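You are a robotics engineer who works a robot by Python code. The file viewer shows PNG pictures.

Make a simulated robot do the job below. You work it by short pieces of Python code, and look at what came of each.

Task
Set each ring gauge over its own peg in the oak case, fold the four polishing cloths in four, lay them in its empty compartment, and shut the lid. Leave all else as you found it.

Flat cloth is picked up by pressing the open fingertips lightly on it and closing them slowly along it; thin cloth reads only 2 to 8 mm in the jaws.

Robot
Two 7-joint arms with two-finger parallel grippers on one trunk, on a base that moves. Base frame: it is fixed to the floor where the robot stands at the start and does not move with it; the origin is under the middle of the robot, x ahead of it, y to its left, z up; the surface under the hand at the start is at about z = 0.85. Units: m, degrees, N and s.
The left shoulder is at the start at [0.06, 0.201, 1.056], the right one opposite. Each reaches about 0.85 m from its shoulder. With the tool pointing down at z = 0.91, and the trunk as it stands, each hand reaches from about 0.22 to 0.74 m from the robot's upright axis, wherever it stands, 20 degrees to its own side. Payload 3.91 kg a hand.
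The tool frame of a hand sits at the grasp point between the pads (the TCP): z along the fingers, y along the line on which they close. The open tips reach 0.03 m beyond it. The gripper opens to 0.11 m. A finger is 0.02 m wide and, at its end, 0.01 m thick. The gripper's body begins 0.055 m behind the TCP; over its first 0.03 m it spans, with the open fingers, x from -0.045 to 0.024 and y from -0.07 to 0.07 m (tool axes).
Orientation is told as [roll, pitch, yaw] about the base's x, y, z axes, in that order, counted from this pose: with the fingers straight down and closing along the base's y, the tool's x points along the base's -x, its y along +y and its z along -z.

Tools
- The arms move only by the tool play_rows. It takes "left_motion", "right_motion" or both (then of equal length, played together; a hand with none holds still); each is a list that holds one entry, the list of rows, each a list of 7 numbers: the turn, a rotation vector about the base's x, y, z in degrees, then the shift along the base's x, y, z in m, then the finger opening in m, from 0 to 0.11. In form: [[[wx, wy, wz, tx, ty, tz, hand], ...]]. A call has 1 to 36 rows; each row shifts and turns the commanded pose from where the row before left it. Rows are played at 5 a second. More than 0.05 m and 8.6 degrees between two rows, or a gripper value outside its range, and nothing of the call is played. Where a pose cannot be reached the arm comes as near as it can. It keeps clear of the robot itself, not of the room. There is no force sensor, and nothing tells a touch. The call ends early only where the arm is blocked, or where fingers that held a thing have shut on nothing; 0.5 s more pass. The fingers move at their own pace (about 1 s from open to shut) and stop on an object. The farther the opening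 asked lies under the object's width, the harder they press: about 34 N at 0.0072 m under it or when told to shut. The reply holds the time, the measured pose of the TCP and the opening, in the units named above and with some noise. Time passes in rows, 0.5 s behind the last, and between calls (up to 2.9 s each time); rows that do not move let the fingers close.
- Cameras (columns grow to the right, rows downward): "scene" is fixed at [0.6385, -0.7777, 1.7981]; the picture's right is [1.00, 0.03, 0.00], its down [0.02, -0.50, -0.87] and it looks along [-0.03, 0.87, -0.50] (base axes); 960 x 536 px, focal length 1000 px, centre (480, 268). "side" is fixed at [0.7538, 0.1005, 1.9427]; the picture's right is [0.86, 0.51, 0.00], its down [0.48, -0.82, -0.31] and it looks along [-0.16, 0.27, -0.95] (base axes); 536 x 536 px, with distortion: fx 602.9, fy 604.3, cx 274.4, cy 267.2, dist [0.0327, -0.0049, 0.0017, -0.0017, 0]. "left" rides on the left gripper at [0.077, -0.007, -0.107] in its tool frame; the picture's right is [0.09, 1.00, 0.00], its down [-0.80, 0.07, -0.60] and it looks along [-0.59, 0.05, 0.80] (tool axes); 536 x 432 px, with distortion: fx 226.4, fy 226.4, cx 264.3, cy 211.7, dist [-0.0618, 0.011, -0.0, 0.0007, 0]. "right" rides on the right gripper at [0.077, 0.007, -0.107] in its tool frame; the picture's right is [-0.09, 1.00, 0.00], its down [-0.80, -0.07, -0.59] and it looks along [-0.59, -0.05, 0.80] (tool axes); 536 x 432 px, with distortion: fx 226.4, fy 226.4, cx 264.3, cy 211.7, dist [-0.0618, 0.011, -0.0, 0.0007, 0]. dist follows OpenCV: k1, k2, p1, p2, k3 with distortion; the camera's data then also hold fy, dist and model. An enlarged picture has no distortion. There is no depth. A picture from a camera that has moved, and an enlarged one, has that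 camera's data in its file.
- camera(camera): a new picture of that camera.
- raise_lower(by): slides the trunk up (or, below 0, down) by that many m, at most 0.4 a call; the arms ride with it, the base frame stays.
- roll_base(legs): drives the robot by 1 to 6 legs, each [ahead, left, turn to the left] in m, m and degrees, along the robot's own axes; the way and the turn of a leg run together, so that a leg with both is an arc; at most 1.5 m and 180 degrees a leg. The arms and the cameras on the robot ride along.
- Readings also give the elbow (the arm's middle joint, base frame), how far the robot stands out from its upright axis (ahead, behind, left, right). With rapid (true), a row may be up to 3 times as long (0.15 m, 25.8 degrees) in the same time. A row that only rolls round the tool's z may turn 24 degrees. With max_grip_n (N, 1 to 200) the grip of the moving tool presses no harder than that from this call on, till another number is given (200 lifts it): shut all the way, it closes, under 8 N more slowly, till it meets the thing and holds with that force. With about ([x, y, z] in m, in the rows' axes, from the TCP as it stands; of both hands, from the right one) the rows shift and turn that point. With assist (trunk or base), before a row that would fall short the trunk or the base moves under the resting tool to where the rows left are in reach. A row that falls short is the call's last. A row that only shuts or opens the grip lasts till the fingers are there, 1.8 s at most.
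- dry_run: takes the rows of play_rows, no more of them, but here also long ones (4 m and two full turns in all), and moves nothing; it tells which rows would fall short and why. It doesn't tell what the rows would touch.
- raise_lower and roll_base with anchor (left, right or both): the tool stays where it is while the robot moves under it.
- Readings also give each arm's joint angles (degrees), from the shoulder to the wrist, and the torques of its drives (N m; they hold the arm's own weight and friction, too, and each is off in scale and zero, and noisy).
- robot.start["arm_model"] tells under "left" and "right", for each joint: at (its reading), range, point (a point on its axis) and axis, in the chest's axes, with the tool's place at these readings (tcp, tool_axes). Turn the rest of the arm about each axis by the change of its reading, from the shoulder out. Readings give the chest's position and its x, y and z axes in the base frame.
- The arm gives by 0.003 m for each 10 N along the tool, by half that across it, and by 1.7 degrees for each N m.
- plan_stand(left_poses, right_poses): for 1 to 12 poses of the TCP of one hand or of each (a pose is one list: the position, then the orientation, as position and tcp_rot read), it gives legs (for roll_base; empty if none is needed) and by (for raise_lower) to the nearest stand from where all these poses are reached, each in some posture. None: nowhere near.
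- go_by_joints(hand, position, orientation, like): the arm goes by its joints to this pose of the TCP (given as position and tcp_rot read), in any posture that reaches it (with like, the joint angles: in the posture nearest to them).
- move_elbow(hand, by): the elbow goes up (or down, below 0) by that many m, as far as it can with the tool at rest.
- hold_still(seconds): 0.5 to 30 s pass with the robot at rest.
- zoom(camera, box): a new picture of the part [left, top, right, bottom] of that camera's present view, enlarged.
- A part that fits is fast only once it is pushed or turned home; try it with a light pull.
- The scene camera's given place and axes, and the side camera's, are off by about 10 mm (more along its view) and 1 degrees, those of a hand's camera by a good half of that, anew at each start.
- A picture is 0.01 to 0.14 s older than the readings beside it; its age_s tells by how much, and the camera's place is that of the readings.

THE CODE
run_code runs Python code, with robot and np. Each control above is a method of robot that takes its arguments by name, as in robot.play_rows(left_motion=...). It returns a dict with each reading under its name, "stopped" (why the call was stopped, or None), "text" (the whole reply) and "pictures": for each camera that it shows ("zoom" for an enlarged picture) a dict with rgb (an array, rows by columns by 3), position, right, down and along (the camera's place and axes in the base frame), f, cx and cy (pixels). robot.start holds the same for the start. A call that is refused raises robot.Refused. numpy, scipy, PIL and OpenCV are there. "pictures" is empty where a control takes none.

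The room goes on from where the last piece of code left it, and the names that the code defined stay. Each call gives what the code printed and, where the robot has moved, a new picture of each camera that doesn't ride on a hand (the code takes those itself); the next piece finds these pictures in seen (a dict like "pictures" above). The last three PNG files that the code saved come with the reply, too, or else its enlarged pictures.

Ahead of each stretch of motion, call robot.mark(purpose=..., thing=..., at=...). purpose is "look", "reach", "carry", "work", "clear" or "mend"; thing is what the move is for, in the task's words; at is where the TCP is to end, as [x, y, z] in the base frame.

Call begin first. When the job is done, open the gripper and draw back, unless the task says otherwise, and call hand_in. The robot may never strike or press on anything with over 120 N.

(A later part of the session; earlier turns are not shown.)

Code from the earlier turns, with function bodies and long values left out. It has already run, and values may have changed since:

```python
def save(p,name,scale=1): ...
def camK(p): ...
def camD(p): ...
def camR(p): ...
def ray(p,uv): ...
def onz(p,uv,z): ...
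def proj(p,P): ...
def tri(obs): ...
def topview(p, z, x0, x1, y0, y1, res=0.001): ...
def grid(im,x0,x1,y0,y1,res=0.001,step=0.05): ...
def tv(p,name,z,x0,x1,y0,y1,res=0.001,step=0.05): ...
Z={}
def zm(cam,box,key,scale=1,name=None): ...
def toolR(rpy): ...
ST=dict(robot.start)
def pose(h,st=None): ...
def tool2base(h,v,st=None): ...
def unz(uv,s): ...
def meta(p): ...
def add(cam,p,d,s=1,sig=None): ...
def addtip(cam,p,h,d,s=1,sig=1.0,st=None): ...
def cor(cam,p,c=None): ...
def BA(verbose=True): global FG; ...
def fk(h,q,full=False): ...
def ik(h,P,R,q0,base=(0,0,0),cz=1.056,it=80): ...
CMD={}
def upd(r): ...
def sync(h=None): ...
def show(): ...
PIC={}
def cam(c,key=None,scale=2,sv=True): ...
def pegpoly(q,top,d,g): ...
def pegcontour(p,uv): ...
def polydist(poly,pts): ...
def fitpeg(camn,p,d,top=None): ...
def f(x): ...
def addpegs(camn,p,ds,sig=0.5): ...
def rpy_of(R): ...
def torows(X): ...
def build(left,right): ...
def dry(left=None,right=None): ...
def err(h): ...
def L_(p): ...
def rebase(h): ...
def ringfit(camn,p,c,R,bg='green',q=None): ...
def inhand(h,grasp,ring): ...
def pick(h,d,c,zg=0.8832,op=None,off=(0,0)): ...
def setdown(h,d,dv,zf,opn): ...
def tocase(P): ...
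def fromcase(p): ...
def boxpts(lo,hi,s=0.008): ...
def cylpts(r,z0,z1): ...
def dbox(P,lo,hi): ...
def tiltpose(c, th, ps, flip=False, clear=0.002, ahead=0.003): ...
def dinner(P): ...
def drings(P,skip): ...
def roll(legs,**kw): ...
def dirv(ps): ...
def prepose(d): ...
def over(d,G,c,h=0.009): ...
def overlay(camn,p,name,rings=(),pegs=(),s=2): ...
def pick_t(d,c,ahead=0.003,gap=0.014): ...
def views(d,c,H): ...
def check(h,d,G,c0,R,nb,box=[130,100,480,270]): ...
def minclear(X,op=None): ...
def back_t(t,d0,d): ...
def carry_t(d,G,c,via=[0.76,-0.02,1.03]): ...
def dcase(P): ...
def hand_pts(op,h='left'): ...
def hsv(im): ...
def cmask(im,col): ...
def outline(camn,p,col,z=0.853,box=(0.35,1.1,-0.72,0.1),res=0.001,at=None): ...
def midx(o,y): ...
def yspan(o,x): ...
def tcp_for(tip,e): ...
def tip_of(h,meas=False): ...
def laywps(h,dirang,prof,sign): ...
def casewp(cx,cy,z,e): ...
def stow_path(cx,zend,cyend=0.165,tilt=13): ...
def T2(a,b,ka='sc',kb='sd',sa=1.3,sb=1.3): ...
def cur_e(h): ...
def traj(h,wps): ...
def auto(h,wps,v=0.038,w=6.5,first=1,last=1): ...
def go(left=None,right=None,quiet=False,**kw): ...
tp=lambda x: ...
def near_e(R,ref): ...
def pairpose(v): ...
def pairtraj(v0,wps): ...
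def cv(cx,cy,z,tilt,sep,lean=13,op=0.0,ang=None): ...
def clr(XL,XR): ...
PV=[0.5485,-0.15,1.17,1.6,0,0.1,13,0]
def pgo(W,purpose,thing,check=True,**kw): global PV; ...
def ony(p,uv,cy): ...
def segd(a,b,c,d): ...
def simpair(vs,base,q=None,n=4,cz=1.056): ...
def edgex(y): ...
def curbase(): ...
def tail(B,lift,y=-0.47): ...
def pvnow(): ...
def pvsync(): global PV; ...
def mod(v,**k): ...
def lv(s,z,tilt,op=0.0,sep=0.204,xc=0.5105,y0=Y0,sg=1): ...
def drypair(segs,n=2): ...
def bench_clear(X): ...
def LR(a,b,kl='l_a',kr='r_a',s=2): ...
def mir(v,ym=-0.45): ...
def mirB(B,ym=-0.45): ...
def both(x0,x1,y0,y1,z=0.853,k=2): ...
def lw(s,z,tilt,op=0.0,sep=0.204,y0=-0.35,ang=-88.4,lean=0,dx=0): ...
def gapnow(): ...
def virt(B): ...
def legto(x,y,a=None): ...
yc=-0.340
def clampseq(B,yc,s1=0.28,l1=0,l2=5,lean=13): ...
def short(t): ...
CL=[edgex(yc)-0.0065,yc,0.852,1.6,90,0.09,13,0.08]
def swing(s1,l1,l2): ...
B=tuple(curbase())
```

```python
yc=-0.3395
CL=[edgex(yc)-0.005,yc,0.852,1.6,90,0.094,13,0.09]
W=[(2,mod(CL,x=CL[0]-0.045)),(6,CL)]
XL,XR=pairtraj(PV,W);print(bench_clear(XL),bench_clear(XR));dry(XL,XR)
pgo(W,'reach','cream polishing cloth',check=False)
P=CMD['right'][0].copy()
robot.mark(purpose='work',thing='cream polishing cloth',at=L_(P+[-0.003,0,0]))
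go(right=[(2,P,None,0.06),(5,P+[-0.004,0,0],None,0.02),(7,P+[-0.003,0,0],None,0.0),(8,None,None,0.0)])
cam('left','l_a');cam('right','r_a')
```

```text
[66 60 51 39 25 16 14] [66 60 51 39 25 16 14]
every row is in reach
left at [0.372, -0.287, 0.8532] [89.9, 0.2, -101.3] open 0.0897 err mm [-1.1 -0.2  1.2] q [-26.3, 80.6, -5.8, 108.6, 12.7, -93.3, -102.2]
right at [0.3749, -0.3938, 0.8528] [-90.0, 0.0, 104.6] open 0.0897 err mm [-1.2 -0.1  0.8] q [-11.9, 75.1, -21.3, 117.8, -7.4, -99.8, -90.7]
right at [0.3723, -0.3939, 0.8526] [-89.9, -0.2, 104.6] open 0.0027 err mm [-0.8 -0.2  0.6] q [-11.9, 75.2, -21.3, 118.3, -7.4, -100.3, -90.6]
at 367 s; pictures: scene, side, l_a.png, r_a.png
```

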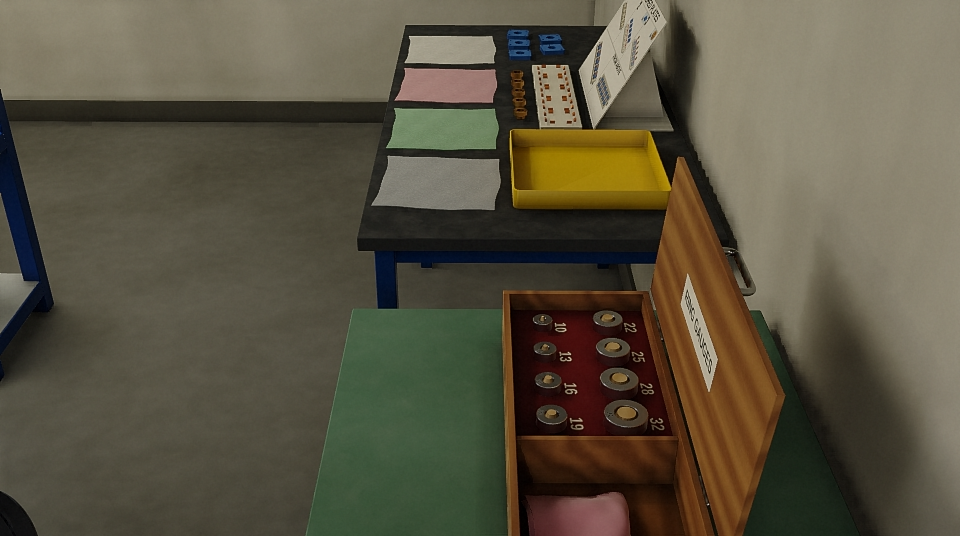

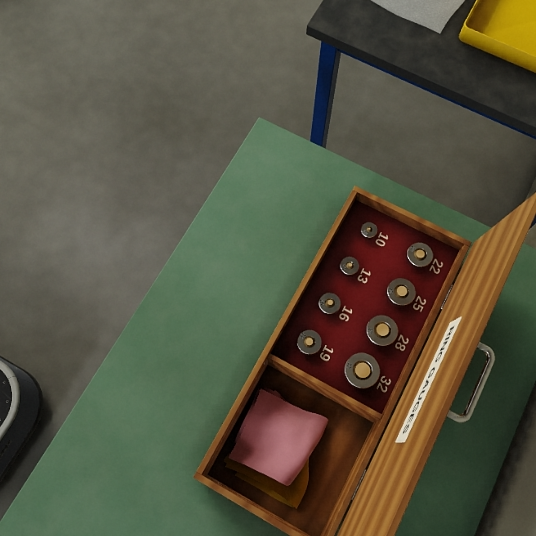

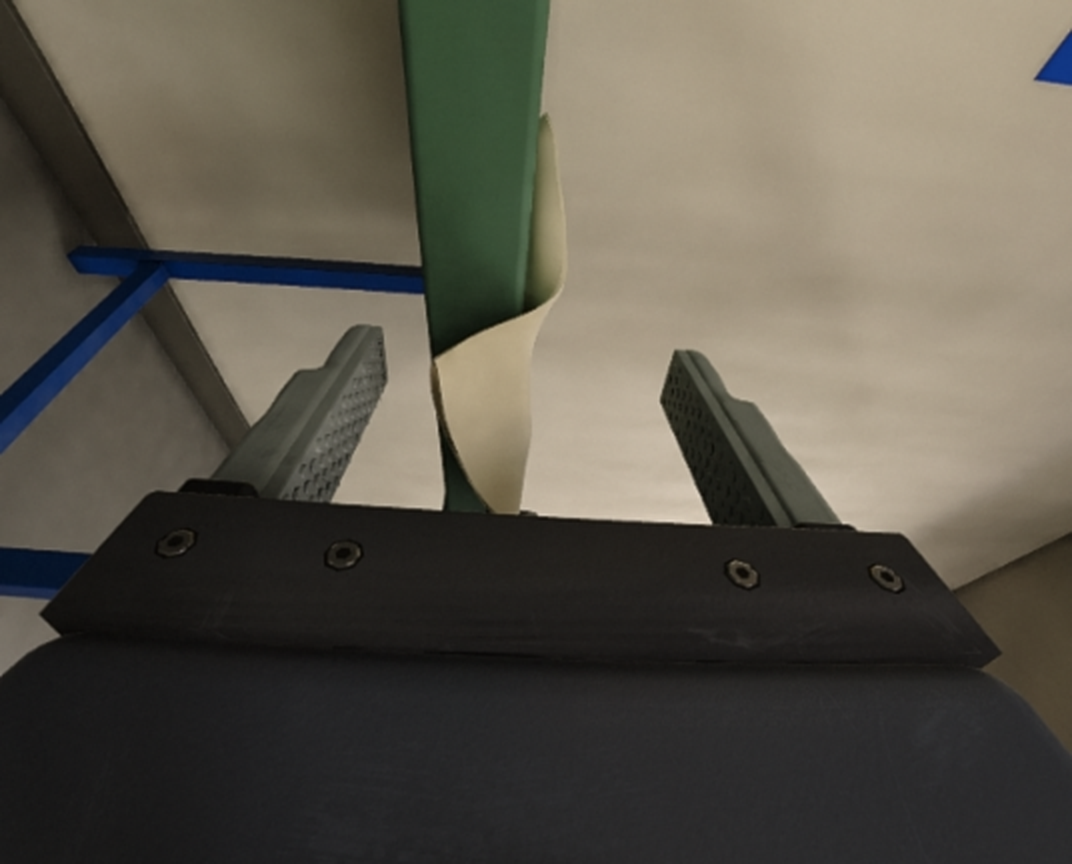

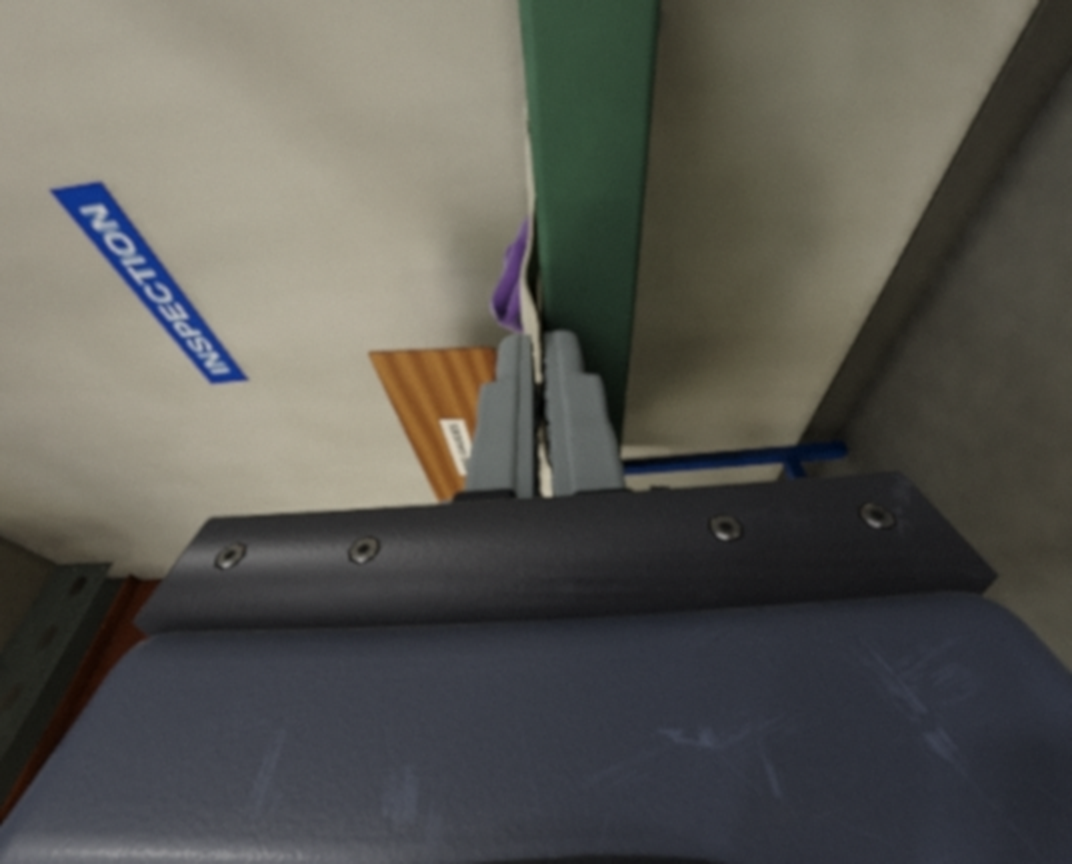

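```python
P=CMD['left'][0].copy()
robot.mark(purpose='work',thing='cream polishing cloth',at=L_(P+[-0.003,0,0]))
go(left=[(2,P,None,0.06),(5,P+[-0.004,0,0],None,0.02),(7,P+[-0.003,0,0],None,0.0),(8,None,None,0.0)])
PV=mod(CL,x=CL[0]-0.003,op=0.0)
cam('left','l_a')
bx,by,_=curbase();s_=0.088;ex=edgex(yc)
tgt=fromcase([0.075,0.10,0])
W=[(3,[ex-0.008,yc,0.885,1.6,82,0.09,13,0]),(7,[ex+0.033,yc,0.955,1.6,60,s_,13,0]),(12,[ex+0.05,yc+0.01,1.07,1.6,32,s_,13,0]),(17,[bx+0.58,(yc+by+tgt[1])/2,1.185,1.6,19,s_,13,0]),(22,[bx+tgt[0]-0.158,by+tgt[1],1.205,1.6,15,0.092,13,0])]
XL,XR=pairtraj(PV,W);print(bench_clear(XL));dry(XL,XR)
```

```text
left at [0.3687, -0.2866, 0.8528] [90.0, 0.2, -101.3] open 0.0027 err mm [-1.4  0.2  0.8] q [-26.4, 80.8, -5.8, 109.1, 12.8, -94.0, -102.0]
[  7   7  12  24  38  55  74  93 115 138 163 187 211 238 266 294 316 328 335 341 345 348 349]
every row is in reach
at 370 s; pictures: scene, side, l_a.png
```

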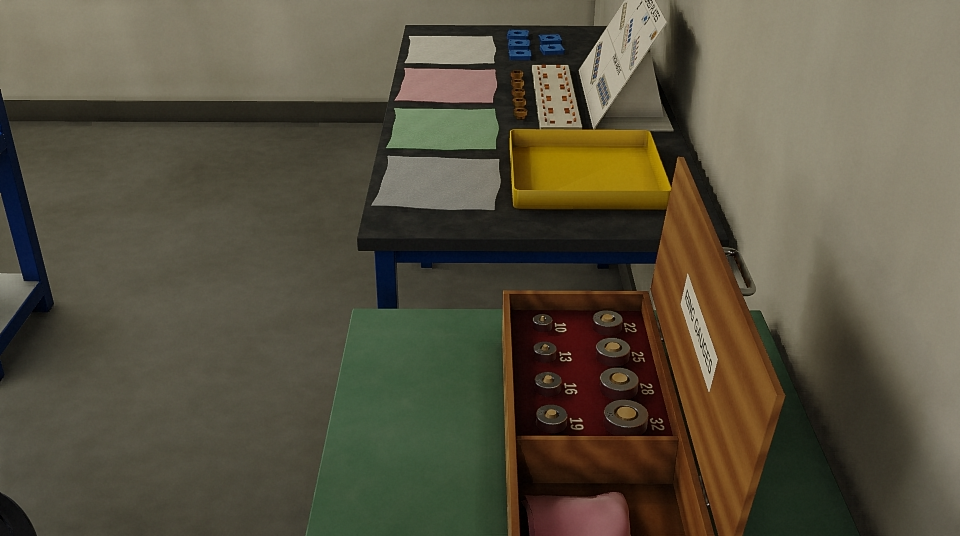

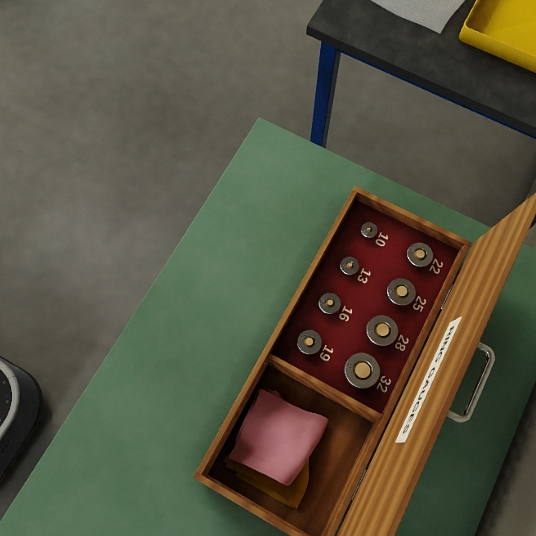

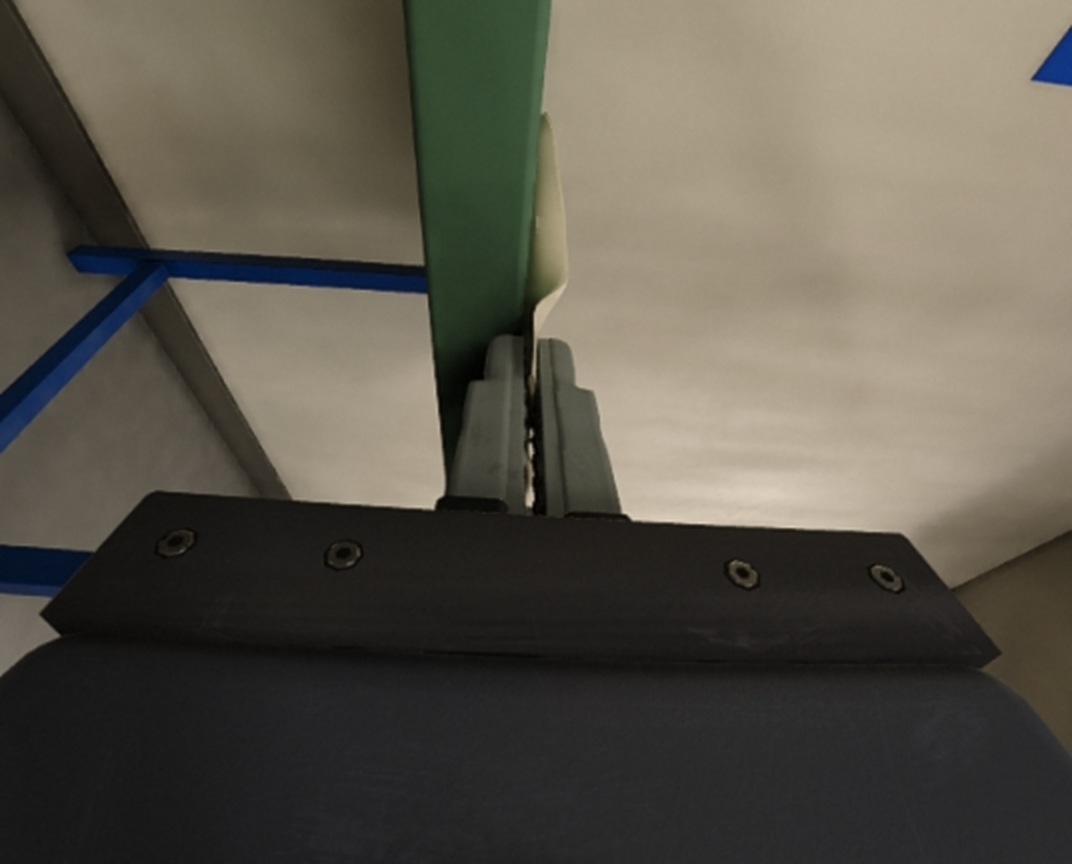

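```python
pgo(W,'carry','cream polishing cloth',check=False)
PIC['pu_l4']=cor('left',cam('left',sv=False));PIC['pu_r4']=cor('right',cam('right',sv=False))
assert 0.002<ST['left_opening']<0.004 and 0.002<ST['right_opening']<0.004
robot.mark(purpose='carry',thing='cream polishing cloth',at=[0.715,0.075,1.233])
roll([legto(0.156,-0.003)]);pvsync();print(tocase(np.array(PV[:3])))
zm('scene',[440,300,800,536],'sc',1.3)
zm('side',[170,330,400,536],'sd',1.3)
cam('left','l_a')
```

```text
left at [0.3998, -0.0988, 1.2333] [15.6, -12.5, -91.9] open 0.0027 err mm [-1.1  0.2  1.2] q [-37.0, 31.5, -43.5, 53.6, 14.4, 86.9, -92.3]
right at [0.4033, -0.203, 1.2322] [-15.4, -12.5, 94.9] open 0.0027 err mm [-0.5  0.9  0.1] q [-38.0, 46.7, -5.4, 35.6, -9.8, 89.2, -60.2]
left [0.7122, 0.1749, 1.2325] [15.5, -12.5, -91.8] 0.0027 q [-37.0, 31.5, -43.4, 53.7, 14.4, 86.8, -92.3] tq [-5.01, -10.32, -0.02, -6.17, 0.28, -0.24, 0.01]
right [0.7159, 0.0709, 1.2318] [-15.4, -12.5, 94.9] 0.0027 q [-38.0, 46.8, -5.4, 35.6, -9.8, 89.2, -60.2] tq [-5.45, -15.9, 1.06, -6.43, 0.07, -0.3, -0.03]
base [0.1515, -0.0023, 1.7] chest [0.1573, -0.0038, 1.0565] t 380.2 stopped None
PV [ 0.721  0.123  1.205  2.076 15.     0.091 13.     0.   ]
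[0.0736 0.0962 1.205 ]
at 381 s; pictures: scene, side, sc.png, sd.png, l_a.png
```

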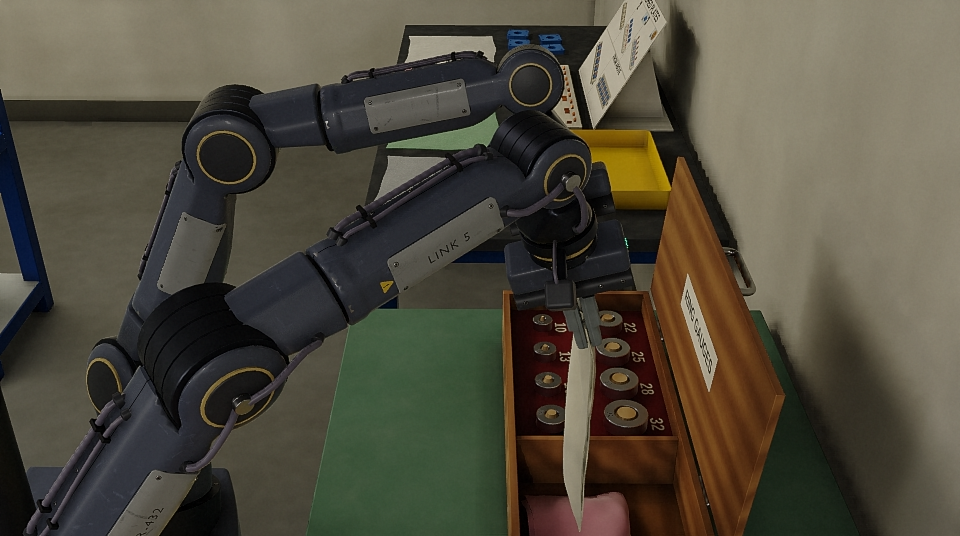

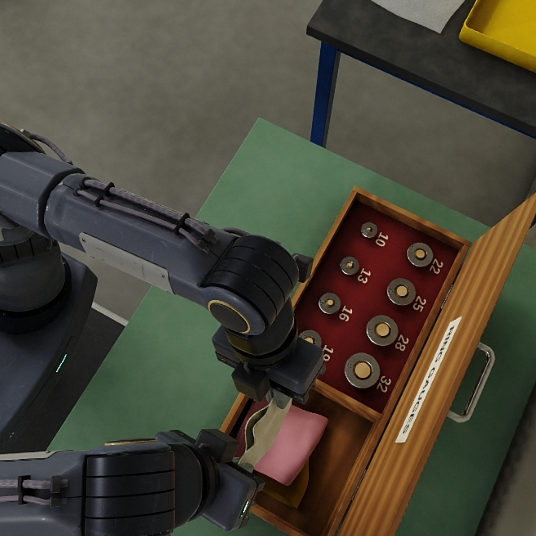

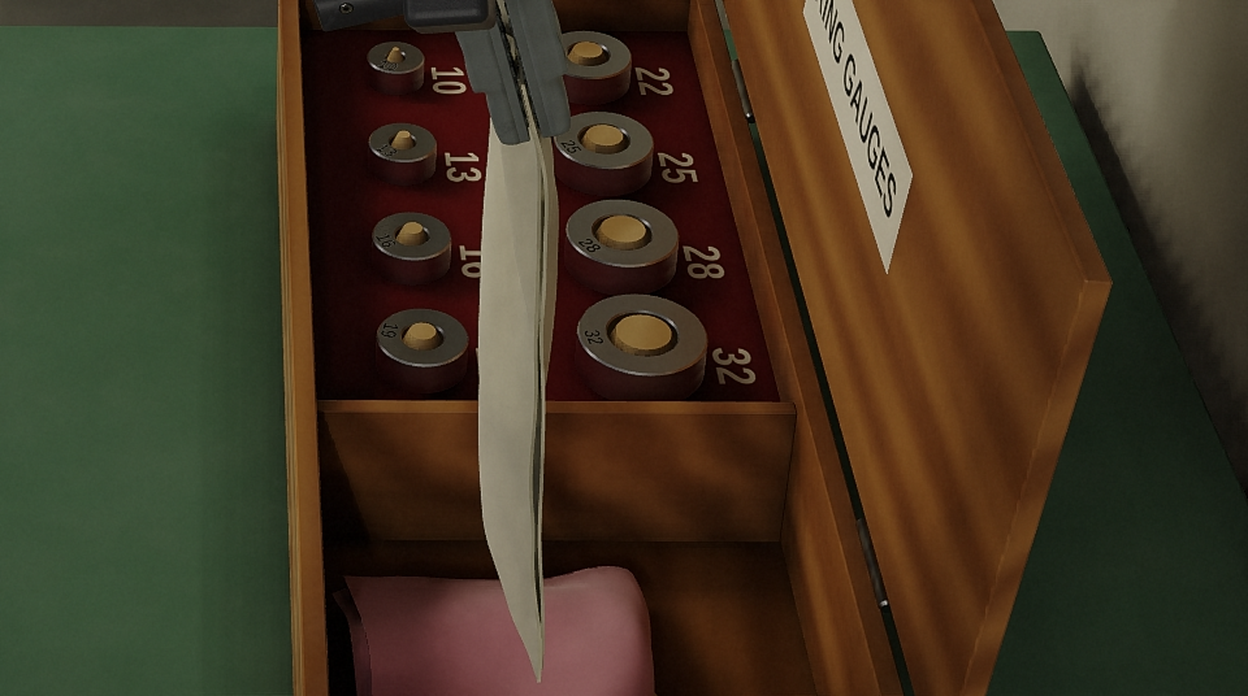

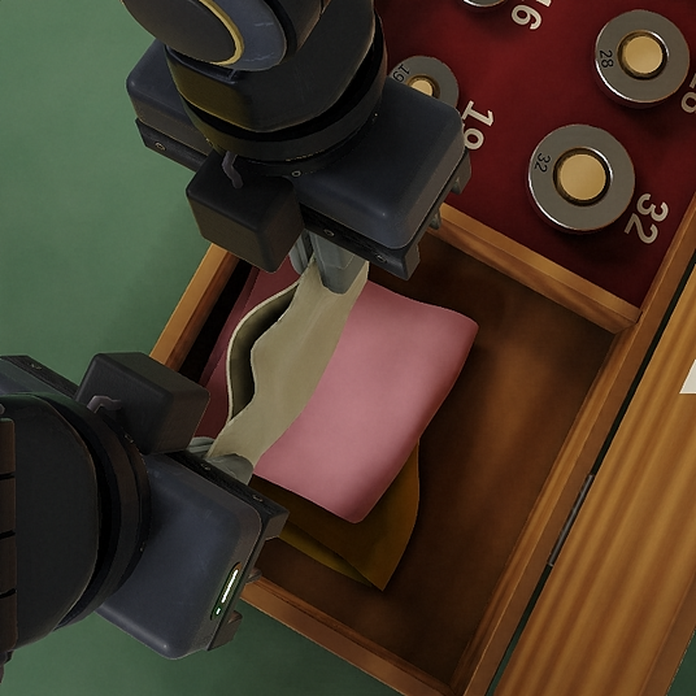

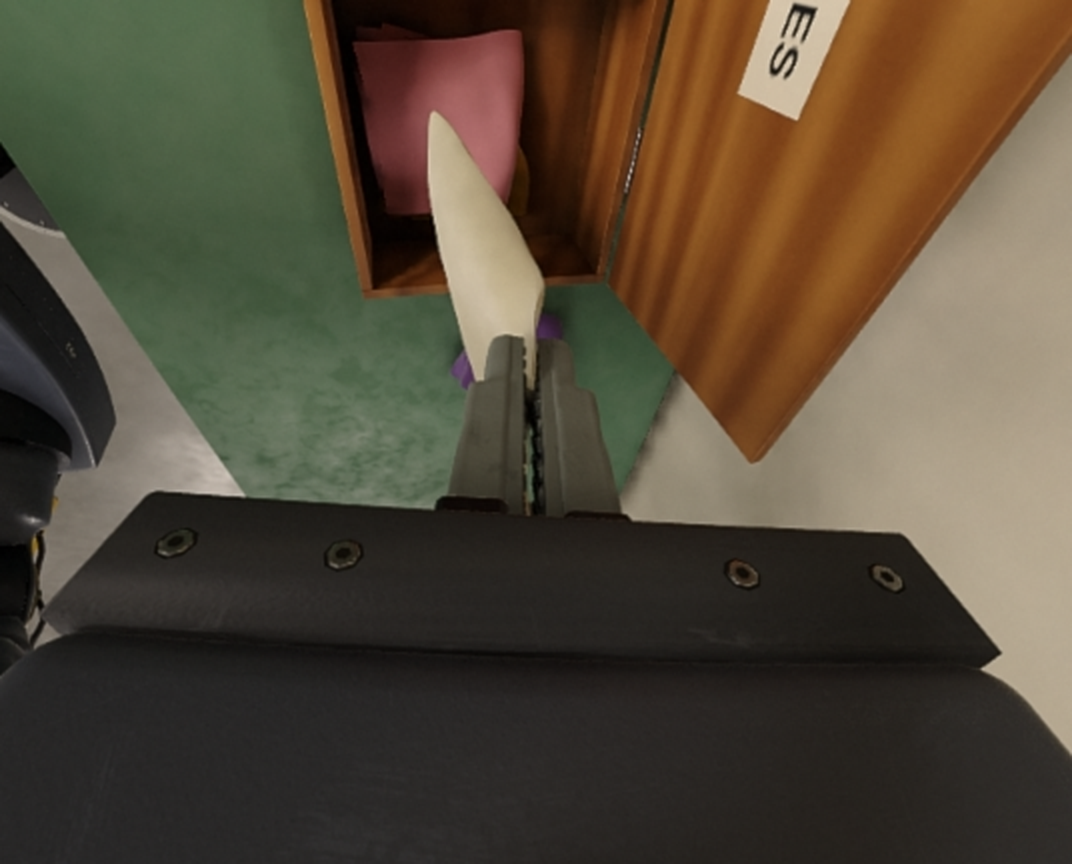

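```python
sp=0.093
W=[(4,cv(0.068,0.104,1.145,15,sp)),(8,cv(0.13,0.104,1.088,17,sp)),(13,cv(0.197,0.104,1.02,20,sp))]
XL,XR=pairtraj(PV,W);dry(XL,XR)
pgo(W,'work','cream polishing cloth')
zm('scene',[440,300,800,536],'sc',1.3)
zm('side',[170,330,400,536],'sd',1.3)
cam('left','l_a')
```

```text
every row is in reach
clear 0.022
left at [0.8332, 0.1869, 1.046] [20.5, -12.2, -93.1] open 0.0027 err mm [-0.2 -0.2 -0.4] q [-20.1, 50.7, -35.8, 53.6, 23.7, 62.3, -103.2]
right at [0.8357, 0.0803, 1.0463] [-20.3, -12.1, 96.2] open 0.0027 err mm [-0.7 -0.9 -0.1] q [-27.3, 64.9, -4.6, 34.6, -10.6, 65.9, -66.9]
at 385 s; pictures: scene, side, sc.png, sd.png, l_a.png
```

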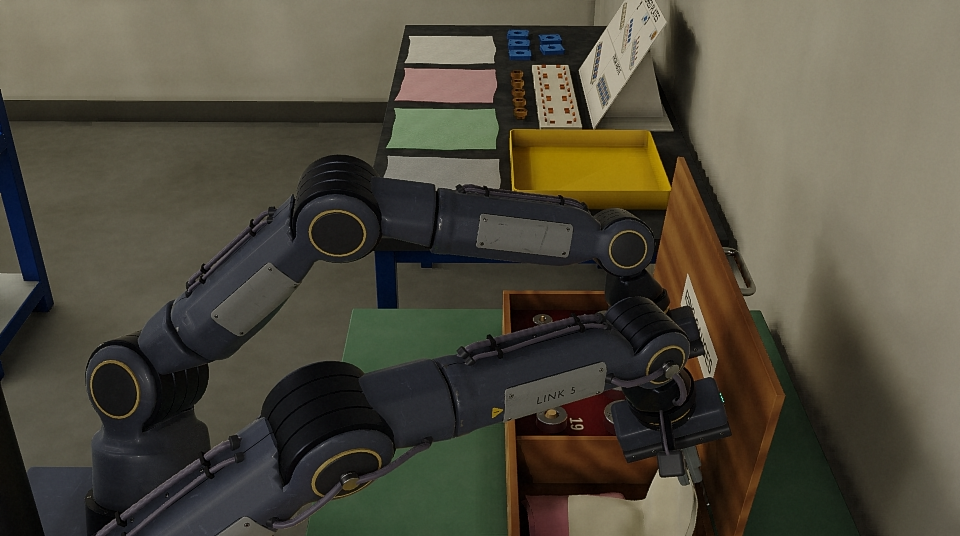

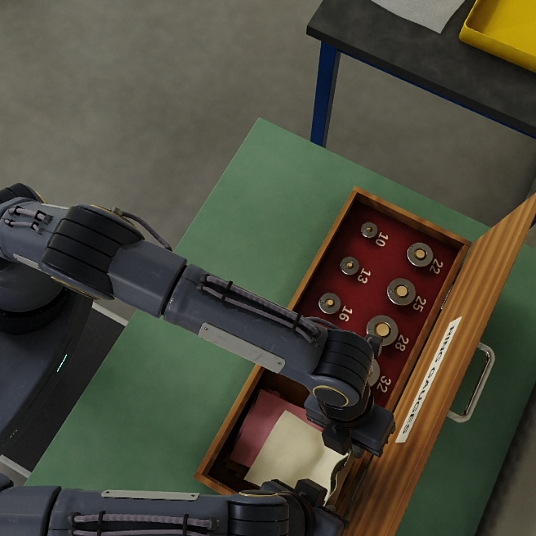

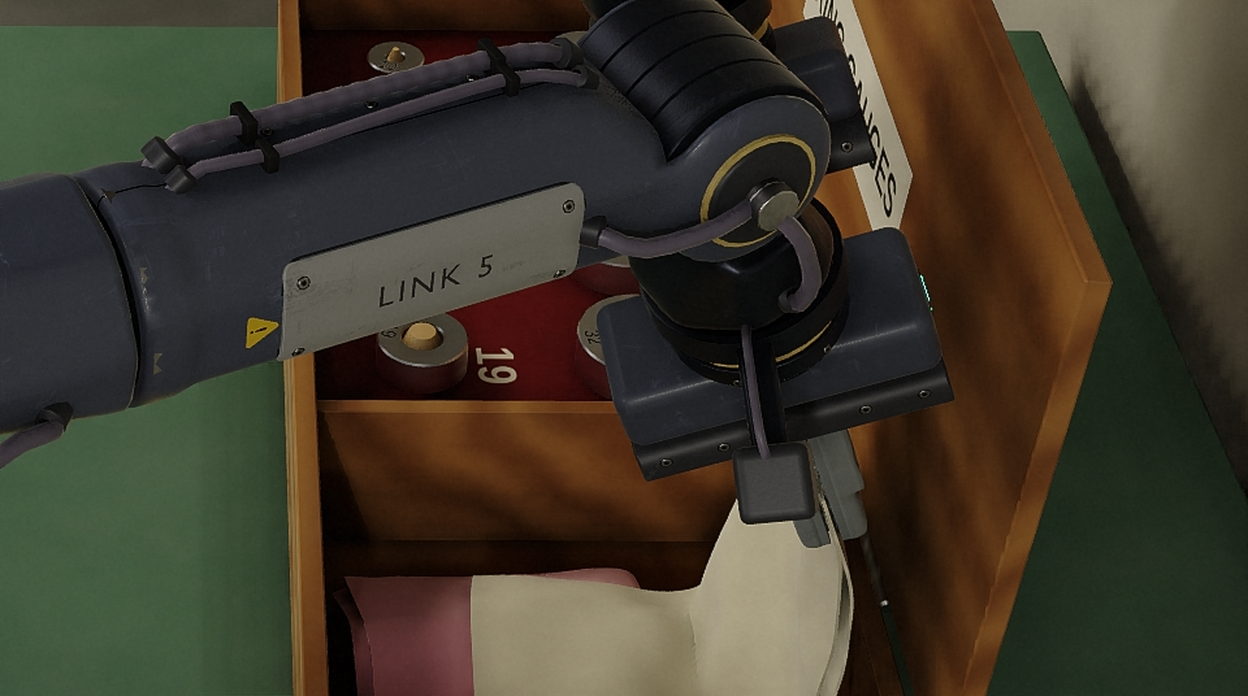

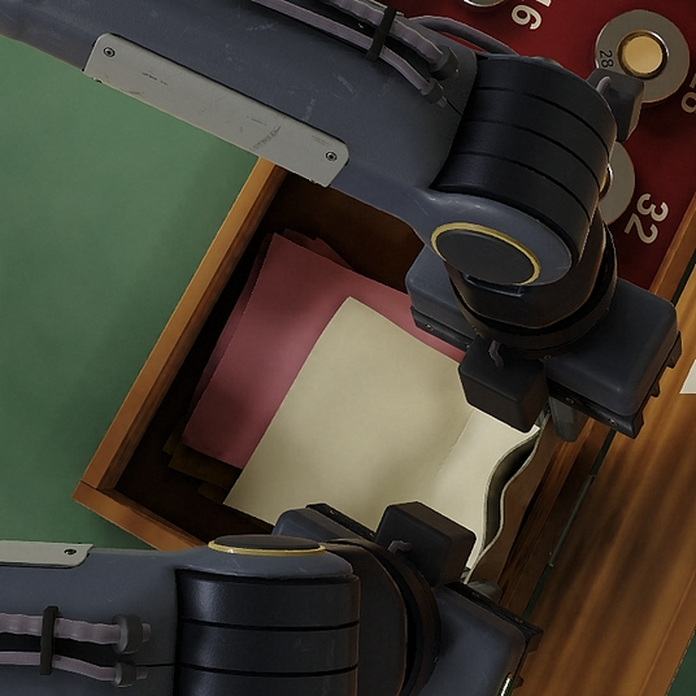

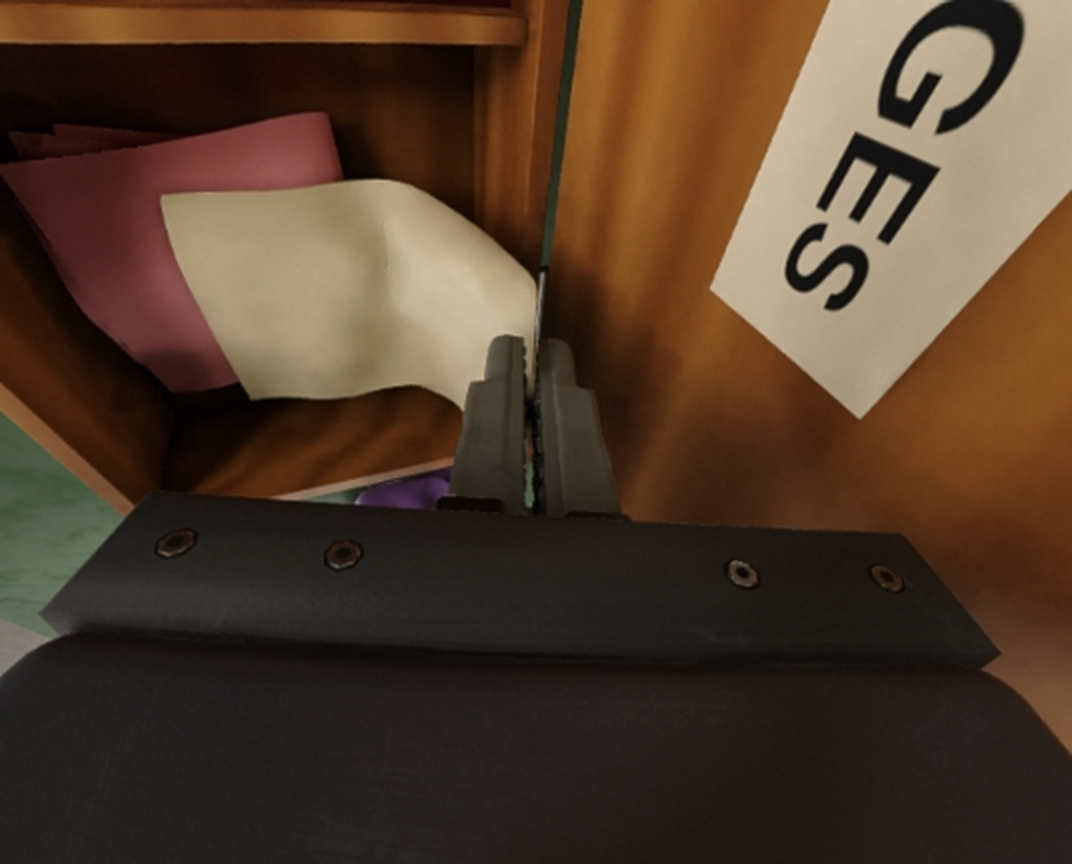

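```python
ps=cor('scene',Z['sc']);pd=cor('side',Z['sd']);pl=cor('left',PIC['l_a'])
for n,a,b in [('crease end',(350,296),(161,196)),('corner',(222,503),(251,400))]:
    X,r=tri([(pd,unz(a,1.3)),(pl,unz(b,2))]);print(n,np.round(tocase(X),3),r)
X,r=tri([(pd,unz((350,296),1.3)),(ps,unz((472,576),1.3))]);print(np.round(tocase(X),3),r)
X,r=tri([(pl,unz((386,181),2)),(ps,unz((698,587),1.3))]);print('bend',np.round(tocase(X),3),r)
```

```text
crease end [0.076 0.163 0.89 ] [[-0.5, -1.0], [1.1, 0.4]]
corner [0.067 0.032 0.882] [[-0.6, -0.7], [0.5, 0.0]]
[0.076 0.162 0.894] [[-0.6, -0.5], [1.0, 0.2]]
bend [0.171 0.161 0.889] [[1.5, 0.1], [-2.4, 0.0]]
at 385 s; pictures: none, as the robot has not moved
```

```python
W=[(4,cv(0.168,0.102,0.985,23,sp)),(8,cv(0.132,0.10,0.948,26,sp)),(13,cv(0.102,0.099,0.908,25,sp))]
XL,XR=pairtraj(PV,W);dry(XL,XR)
pgo(W,'work','cream polishing cloth')
zm('side',[170,330,400,536],'sd',1.3)
zm('left',[60,0,460,260],'lz',1.3)
zm('scene',[460,400,720,536],'sc',1.3)
```

```text
every row is in reach
clear 0.008
left at [0.7358, 0.1789, 0.9335] [25.8, -11.7, -94.0] open 0.0027 err mm [-0.5 -0.4  0.1] q [-21.4, 41.0, -29.1, 94.3, 28.8, 25.9, -118.2]
right at [0.7377, 0.0718, 0.933] [-25.7, -11.6, 97.2] open 0.0027 err mm [-1.6 -1.6 -0.4] q [-34.0, 53.8, -11.3, 82.0, -16.5, 26.4, -54.9]
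at 388 s; pictures: scene, side, sd.png, lz.png, sc.png
```

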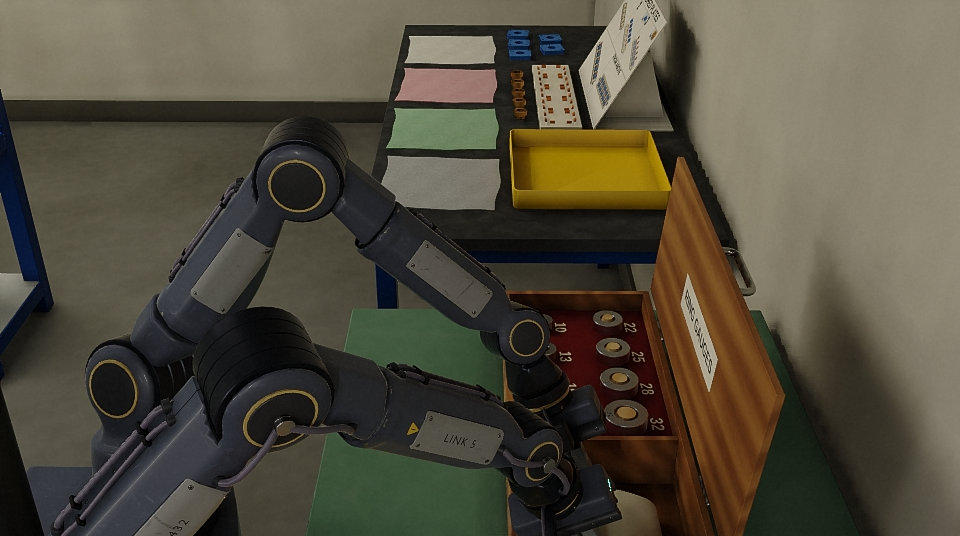

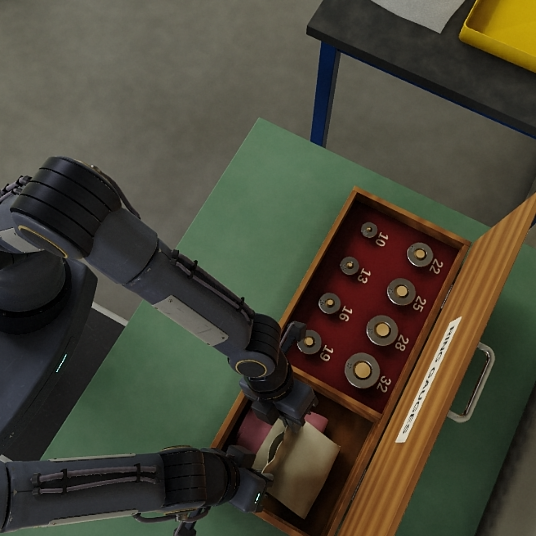

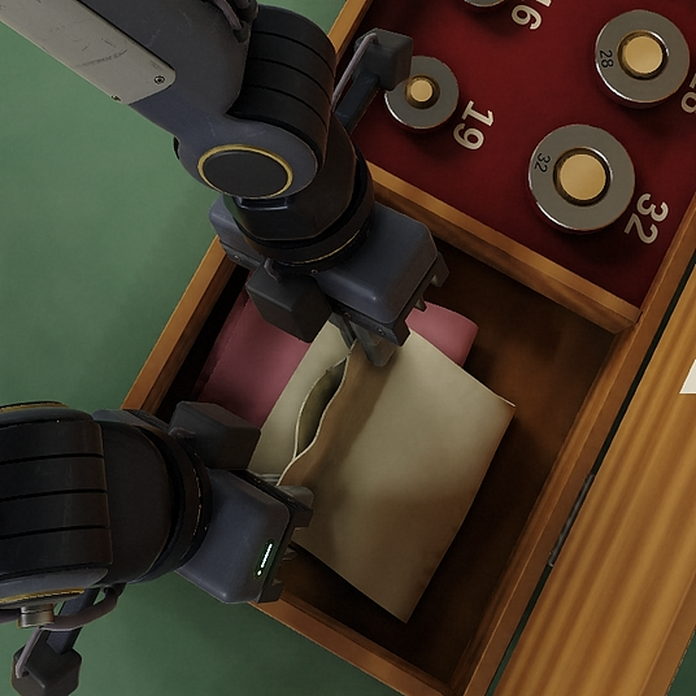

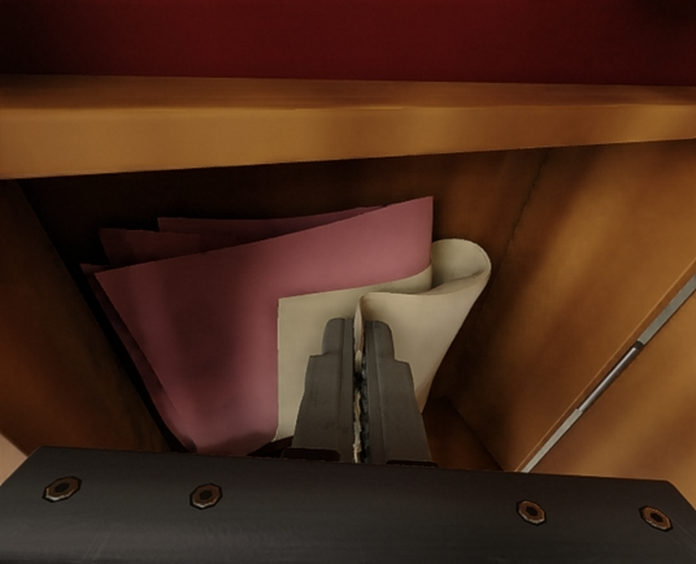

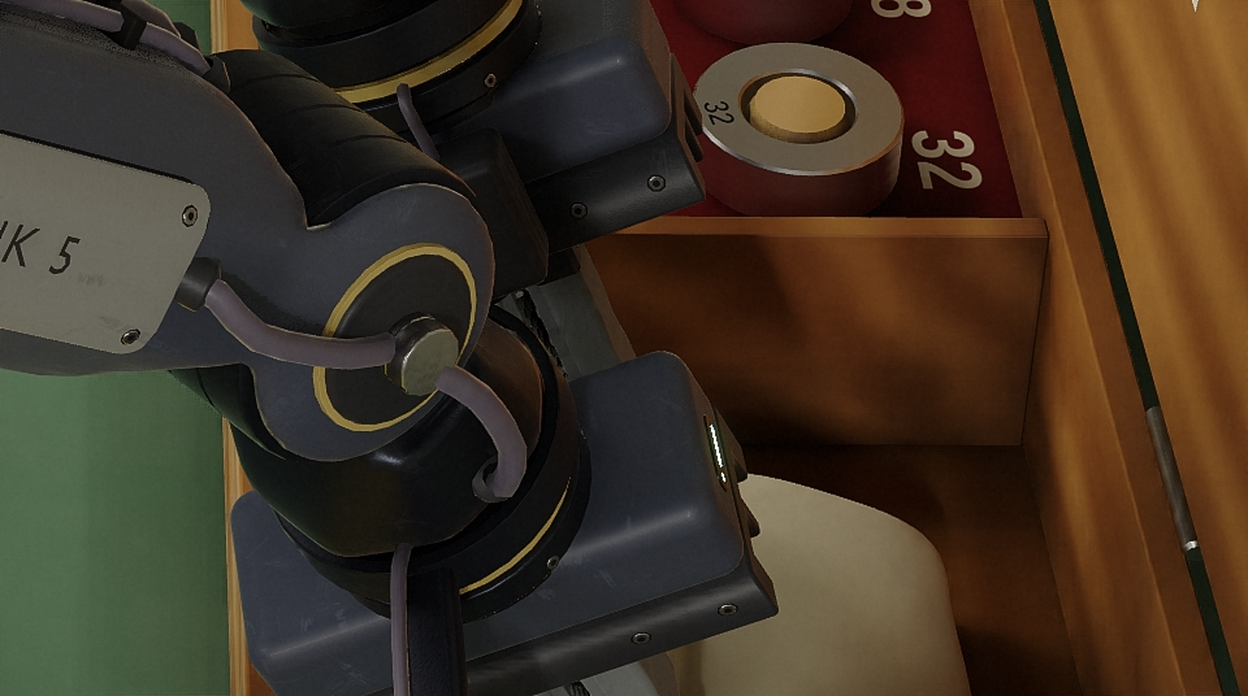

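```python
W=[(1,cv(0.102,0.099,0.909,25,sp,op=0.018)),(3,cv(0.102,0.099,0.911,25,sp,op=0.022)),(6,cv(0.086,0.10,0.958,21,sp+0.002,op=0.024)),(12,cv(0.02,0.07,1.05,12,0.17,lean=8,op=0.045))]
XL,XR=pairtraj(PV,W);print([round(minclear(X),3) for X in(XL,XR)])
pgo(W,'clear','cream polishing cloth')
zm('side',[170,330,400,536],'sd',1.3)
zm('scene',[460,400,720,536],'sc',1.3)
zm('left',[60,0,460,260],'lz',1.3)
```

```text
[np.float64(0.012), np.float64(0.008)]
clear 0.008
left at [0.6597, 0.1844, 1.0777] [12.1, -7.7, -90.2] open 0.0448 err mm [-0.4  0.2 -0.2] q [-44.8, 27.2, -48.3, 89.5, 9.1, 59.8, -94.9]
right at [0.6635, 0.0042, 1.0779] [-12.1, -8.0, 93.5] open 0.0448 err mm [-1.7 -2.1  0. ] q [-36.2, 33.3, -9.6, 82.3, -12.2, 60.1, -59.2]
at 391 s; pictures: scene, side, sd.png, sc.png, lz.png
```

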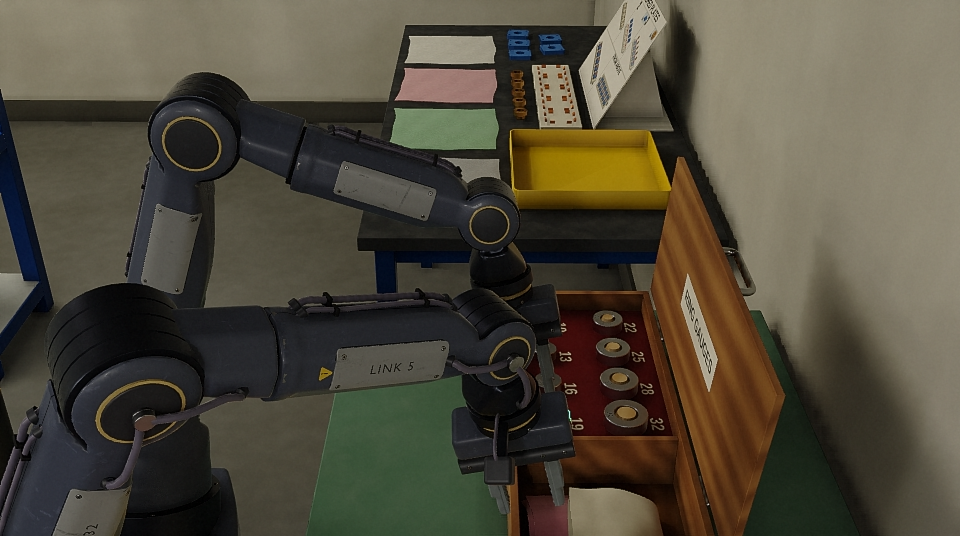

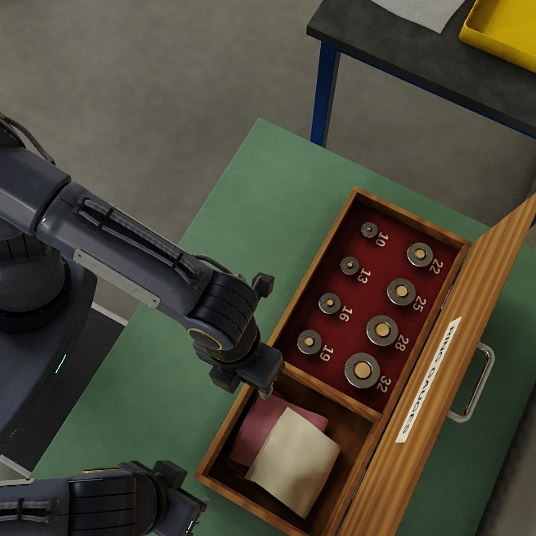

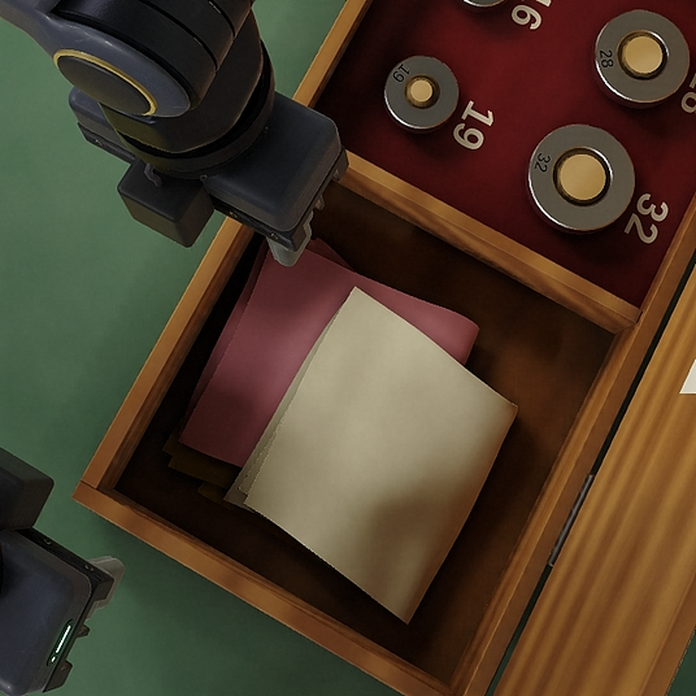

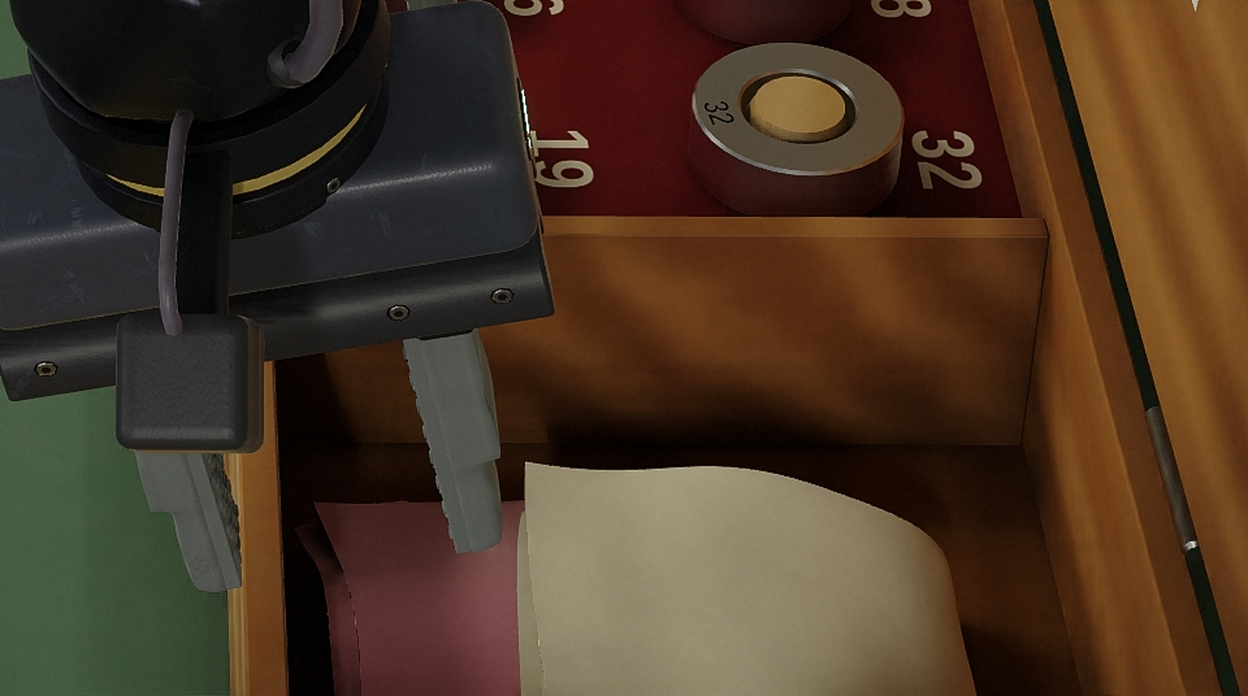

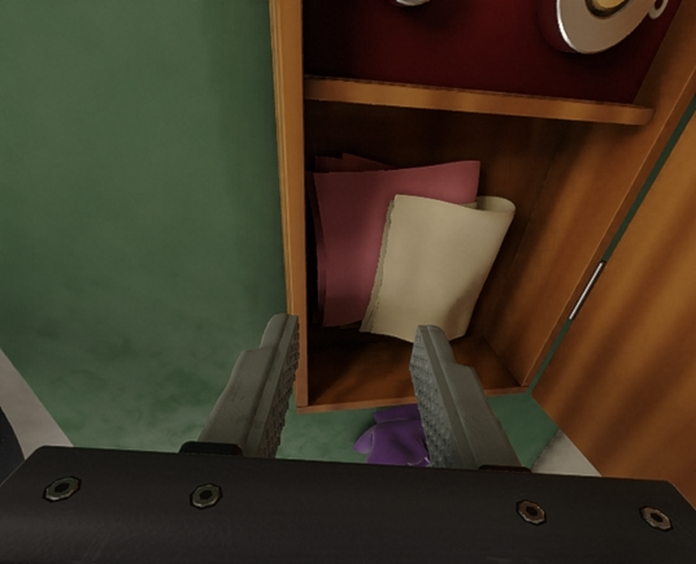

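```python
robot.mark(purpose='reach',thing='purple polishing cloth',at=[0.67,-0.225,1.078])
roll([legto(0.165,-0.225)]);pvsync()
HC=np.array([0.815,-0.14,0.875])
def zat(c,P,r,key,scale=1.5):
    p=cor(c,cam(c,sv=False));u,v=proj(p,P);H,W_=p['rgb'].shape[:2]
    l=int(np.clip(u-r,0,W_-2*r));t=int(np.clip(v-r,0,H-2*r));zm(c,[l,t,l+2*r,t+2*r],key,scale);Z[key]=cor(c,Z[key]);return Z[key]
zat('left',HC,65,'pl5');zat('right',HC,65,'pr5')
```

```text
left [0.6733, -0.0402, 1.078] [12.1, -7.7, -90.2] 0.0448 q [-44.9, 27.2, -48.2, 89.5, 9.1, 59.8, -94.8] tq [-4.07, -7.92, -0.35, -5.98, 0.14, -0.18, 0.0]
right [0.6777, -0.2193, 1.0779] [-12.1, -8.0, 93.6] 0.0448 q [-36.2, 33.4, -9.6, 82.2, -12.2, 60.1, -59.1] tq [-4.49, -12.58, 1.29, -6.23, 0.02, -0.27, -0.03]
base [0.1699, -0.2261, 1.5] chest [0.1705, -0.2286, 1.0567] t 393.2 stopped None
PV [ 0.681 -0.13   1.05   1.392 12.     0.171  8.     0.045]
at 393 s; pictures: scene, side, pl5.png, pr5.png
```

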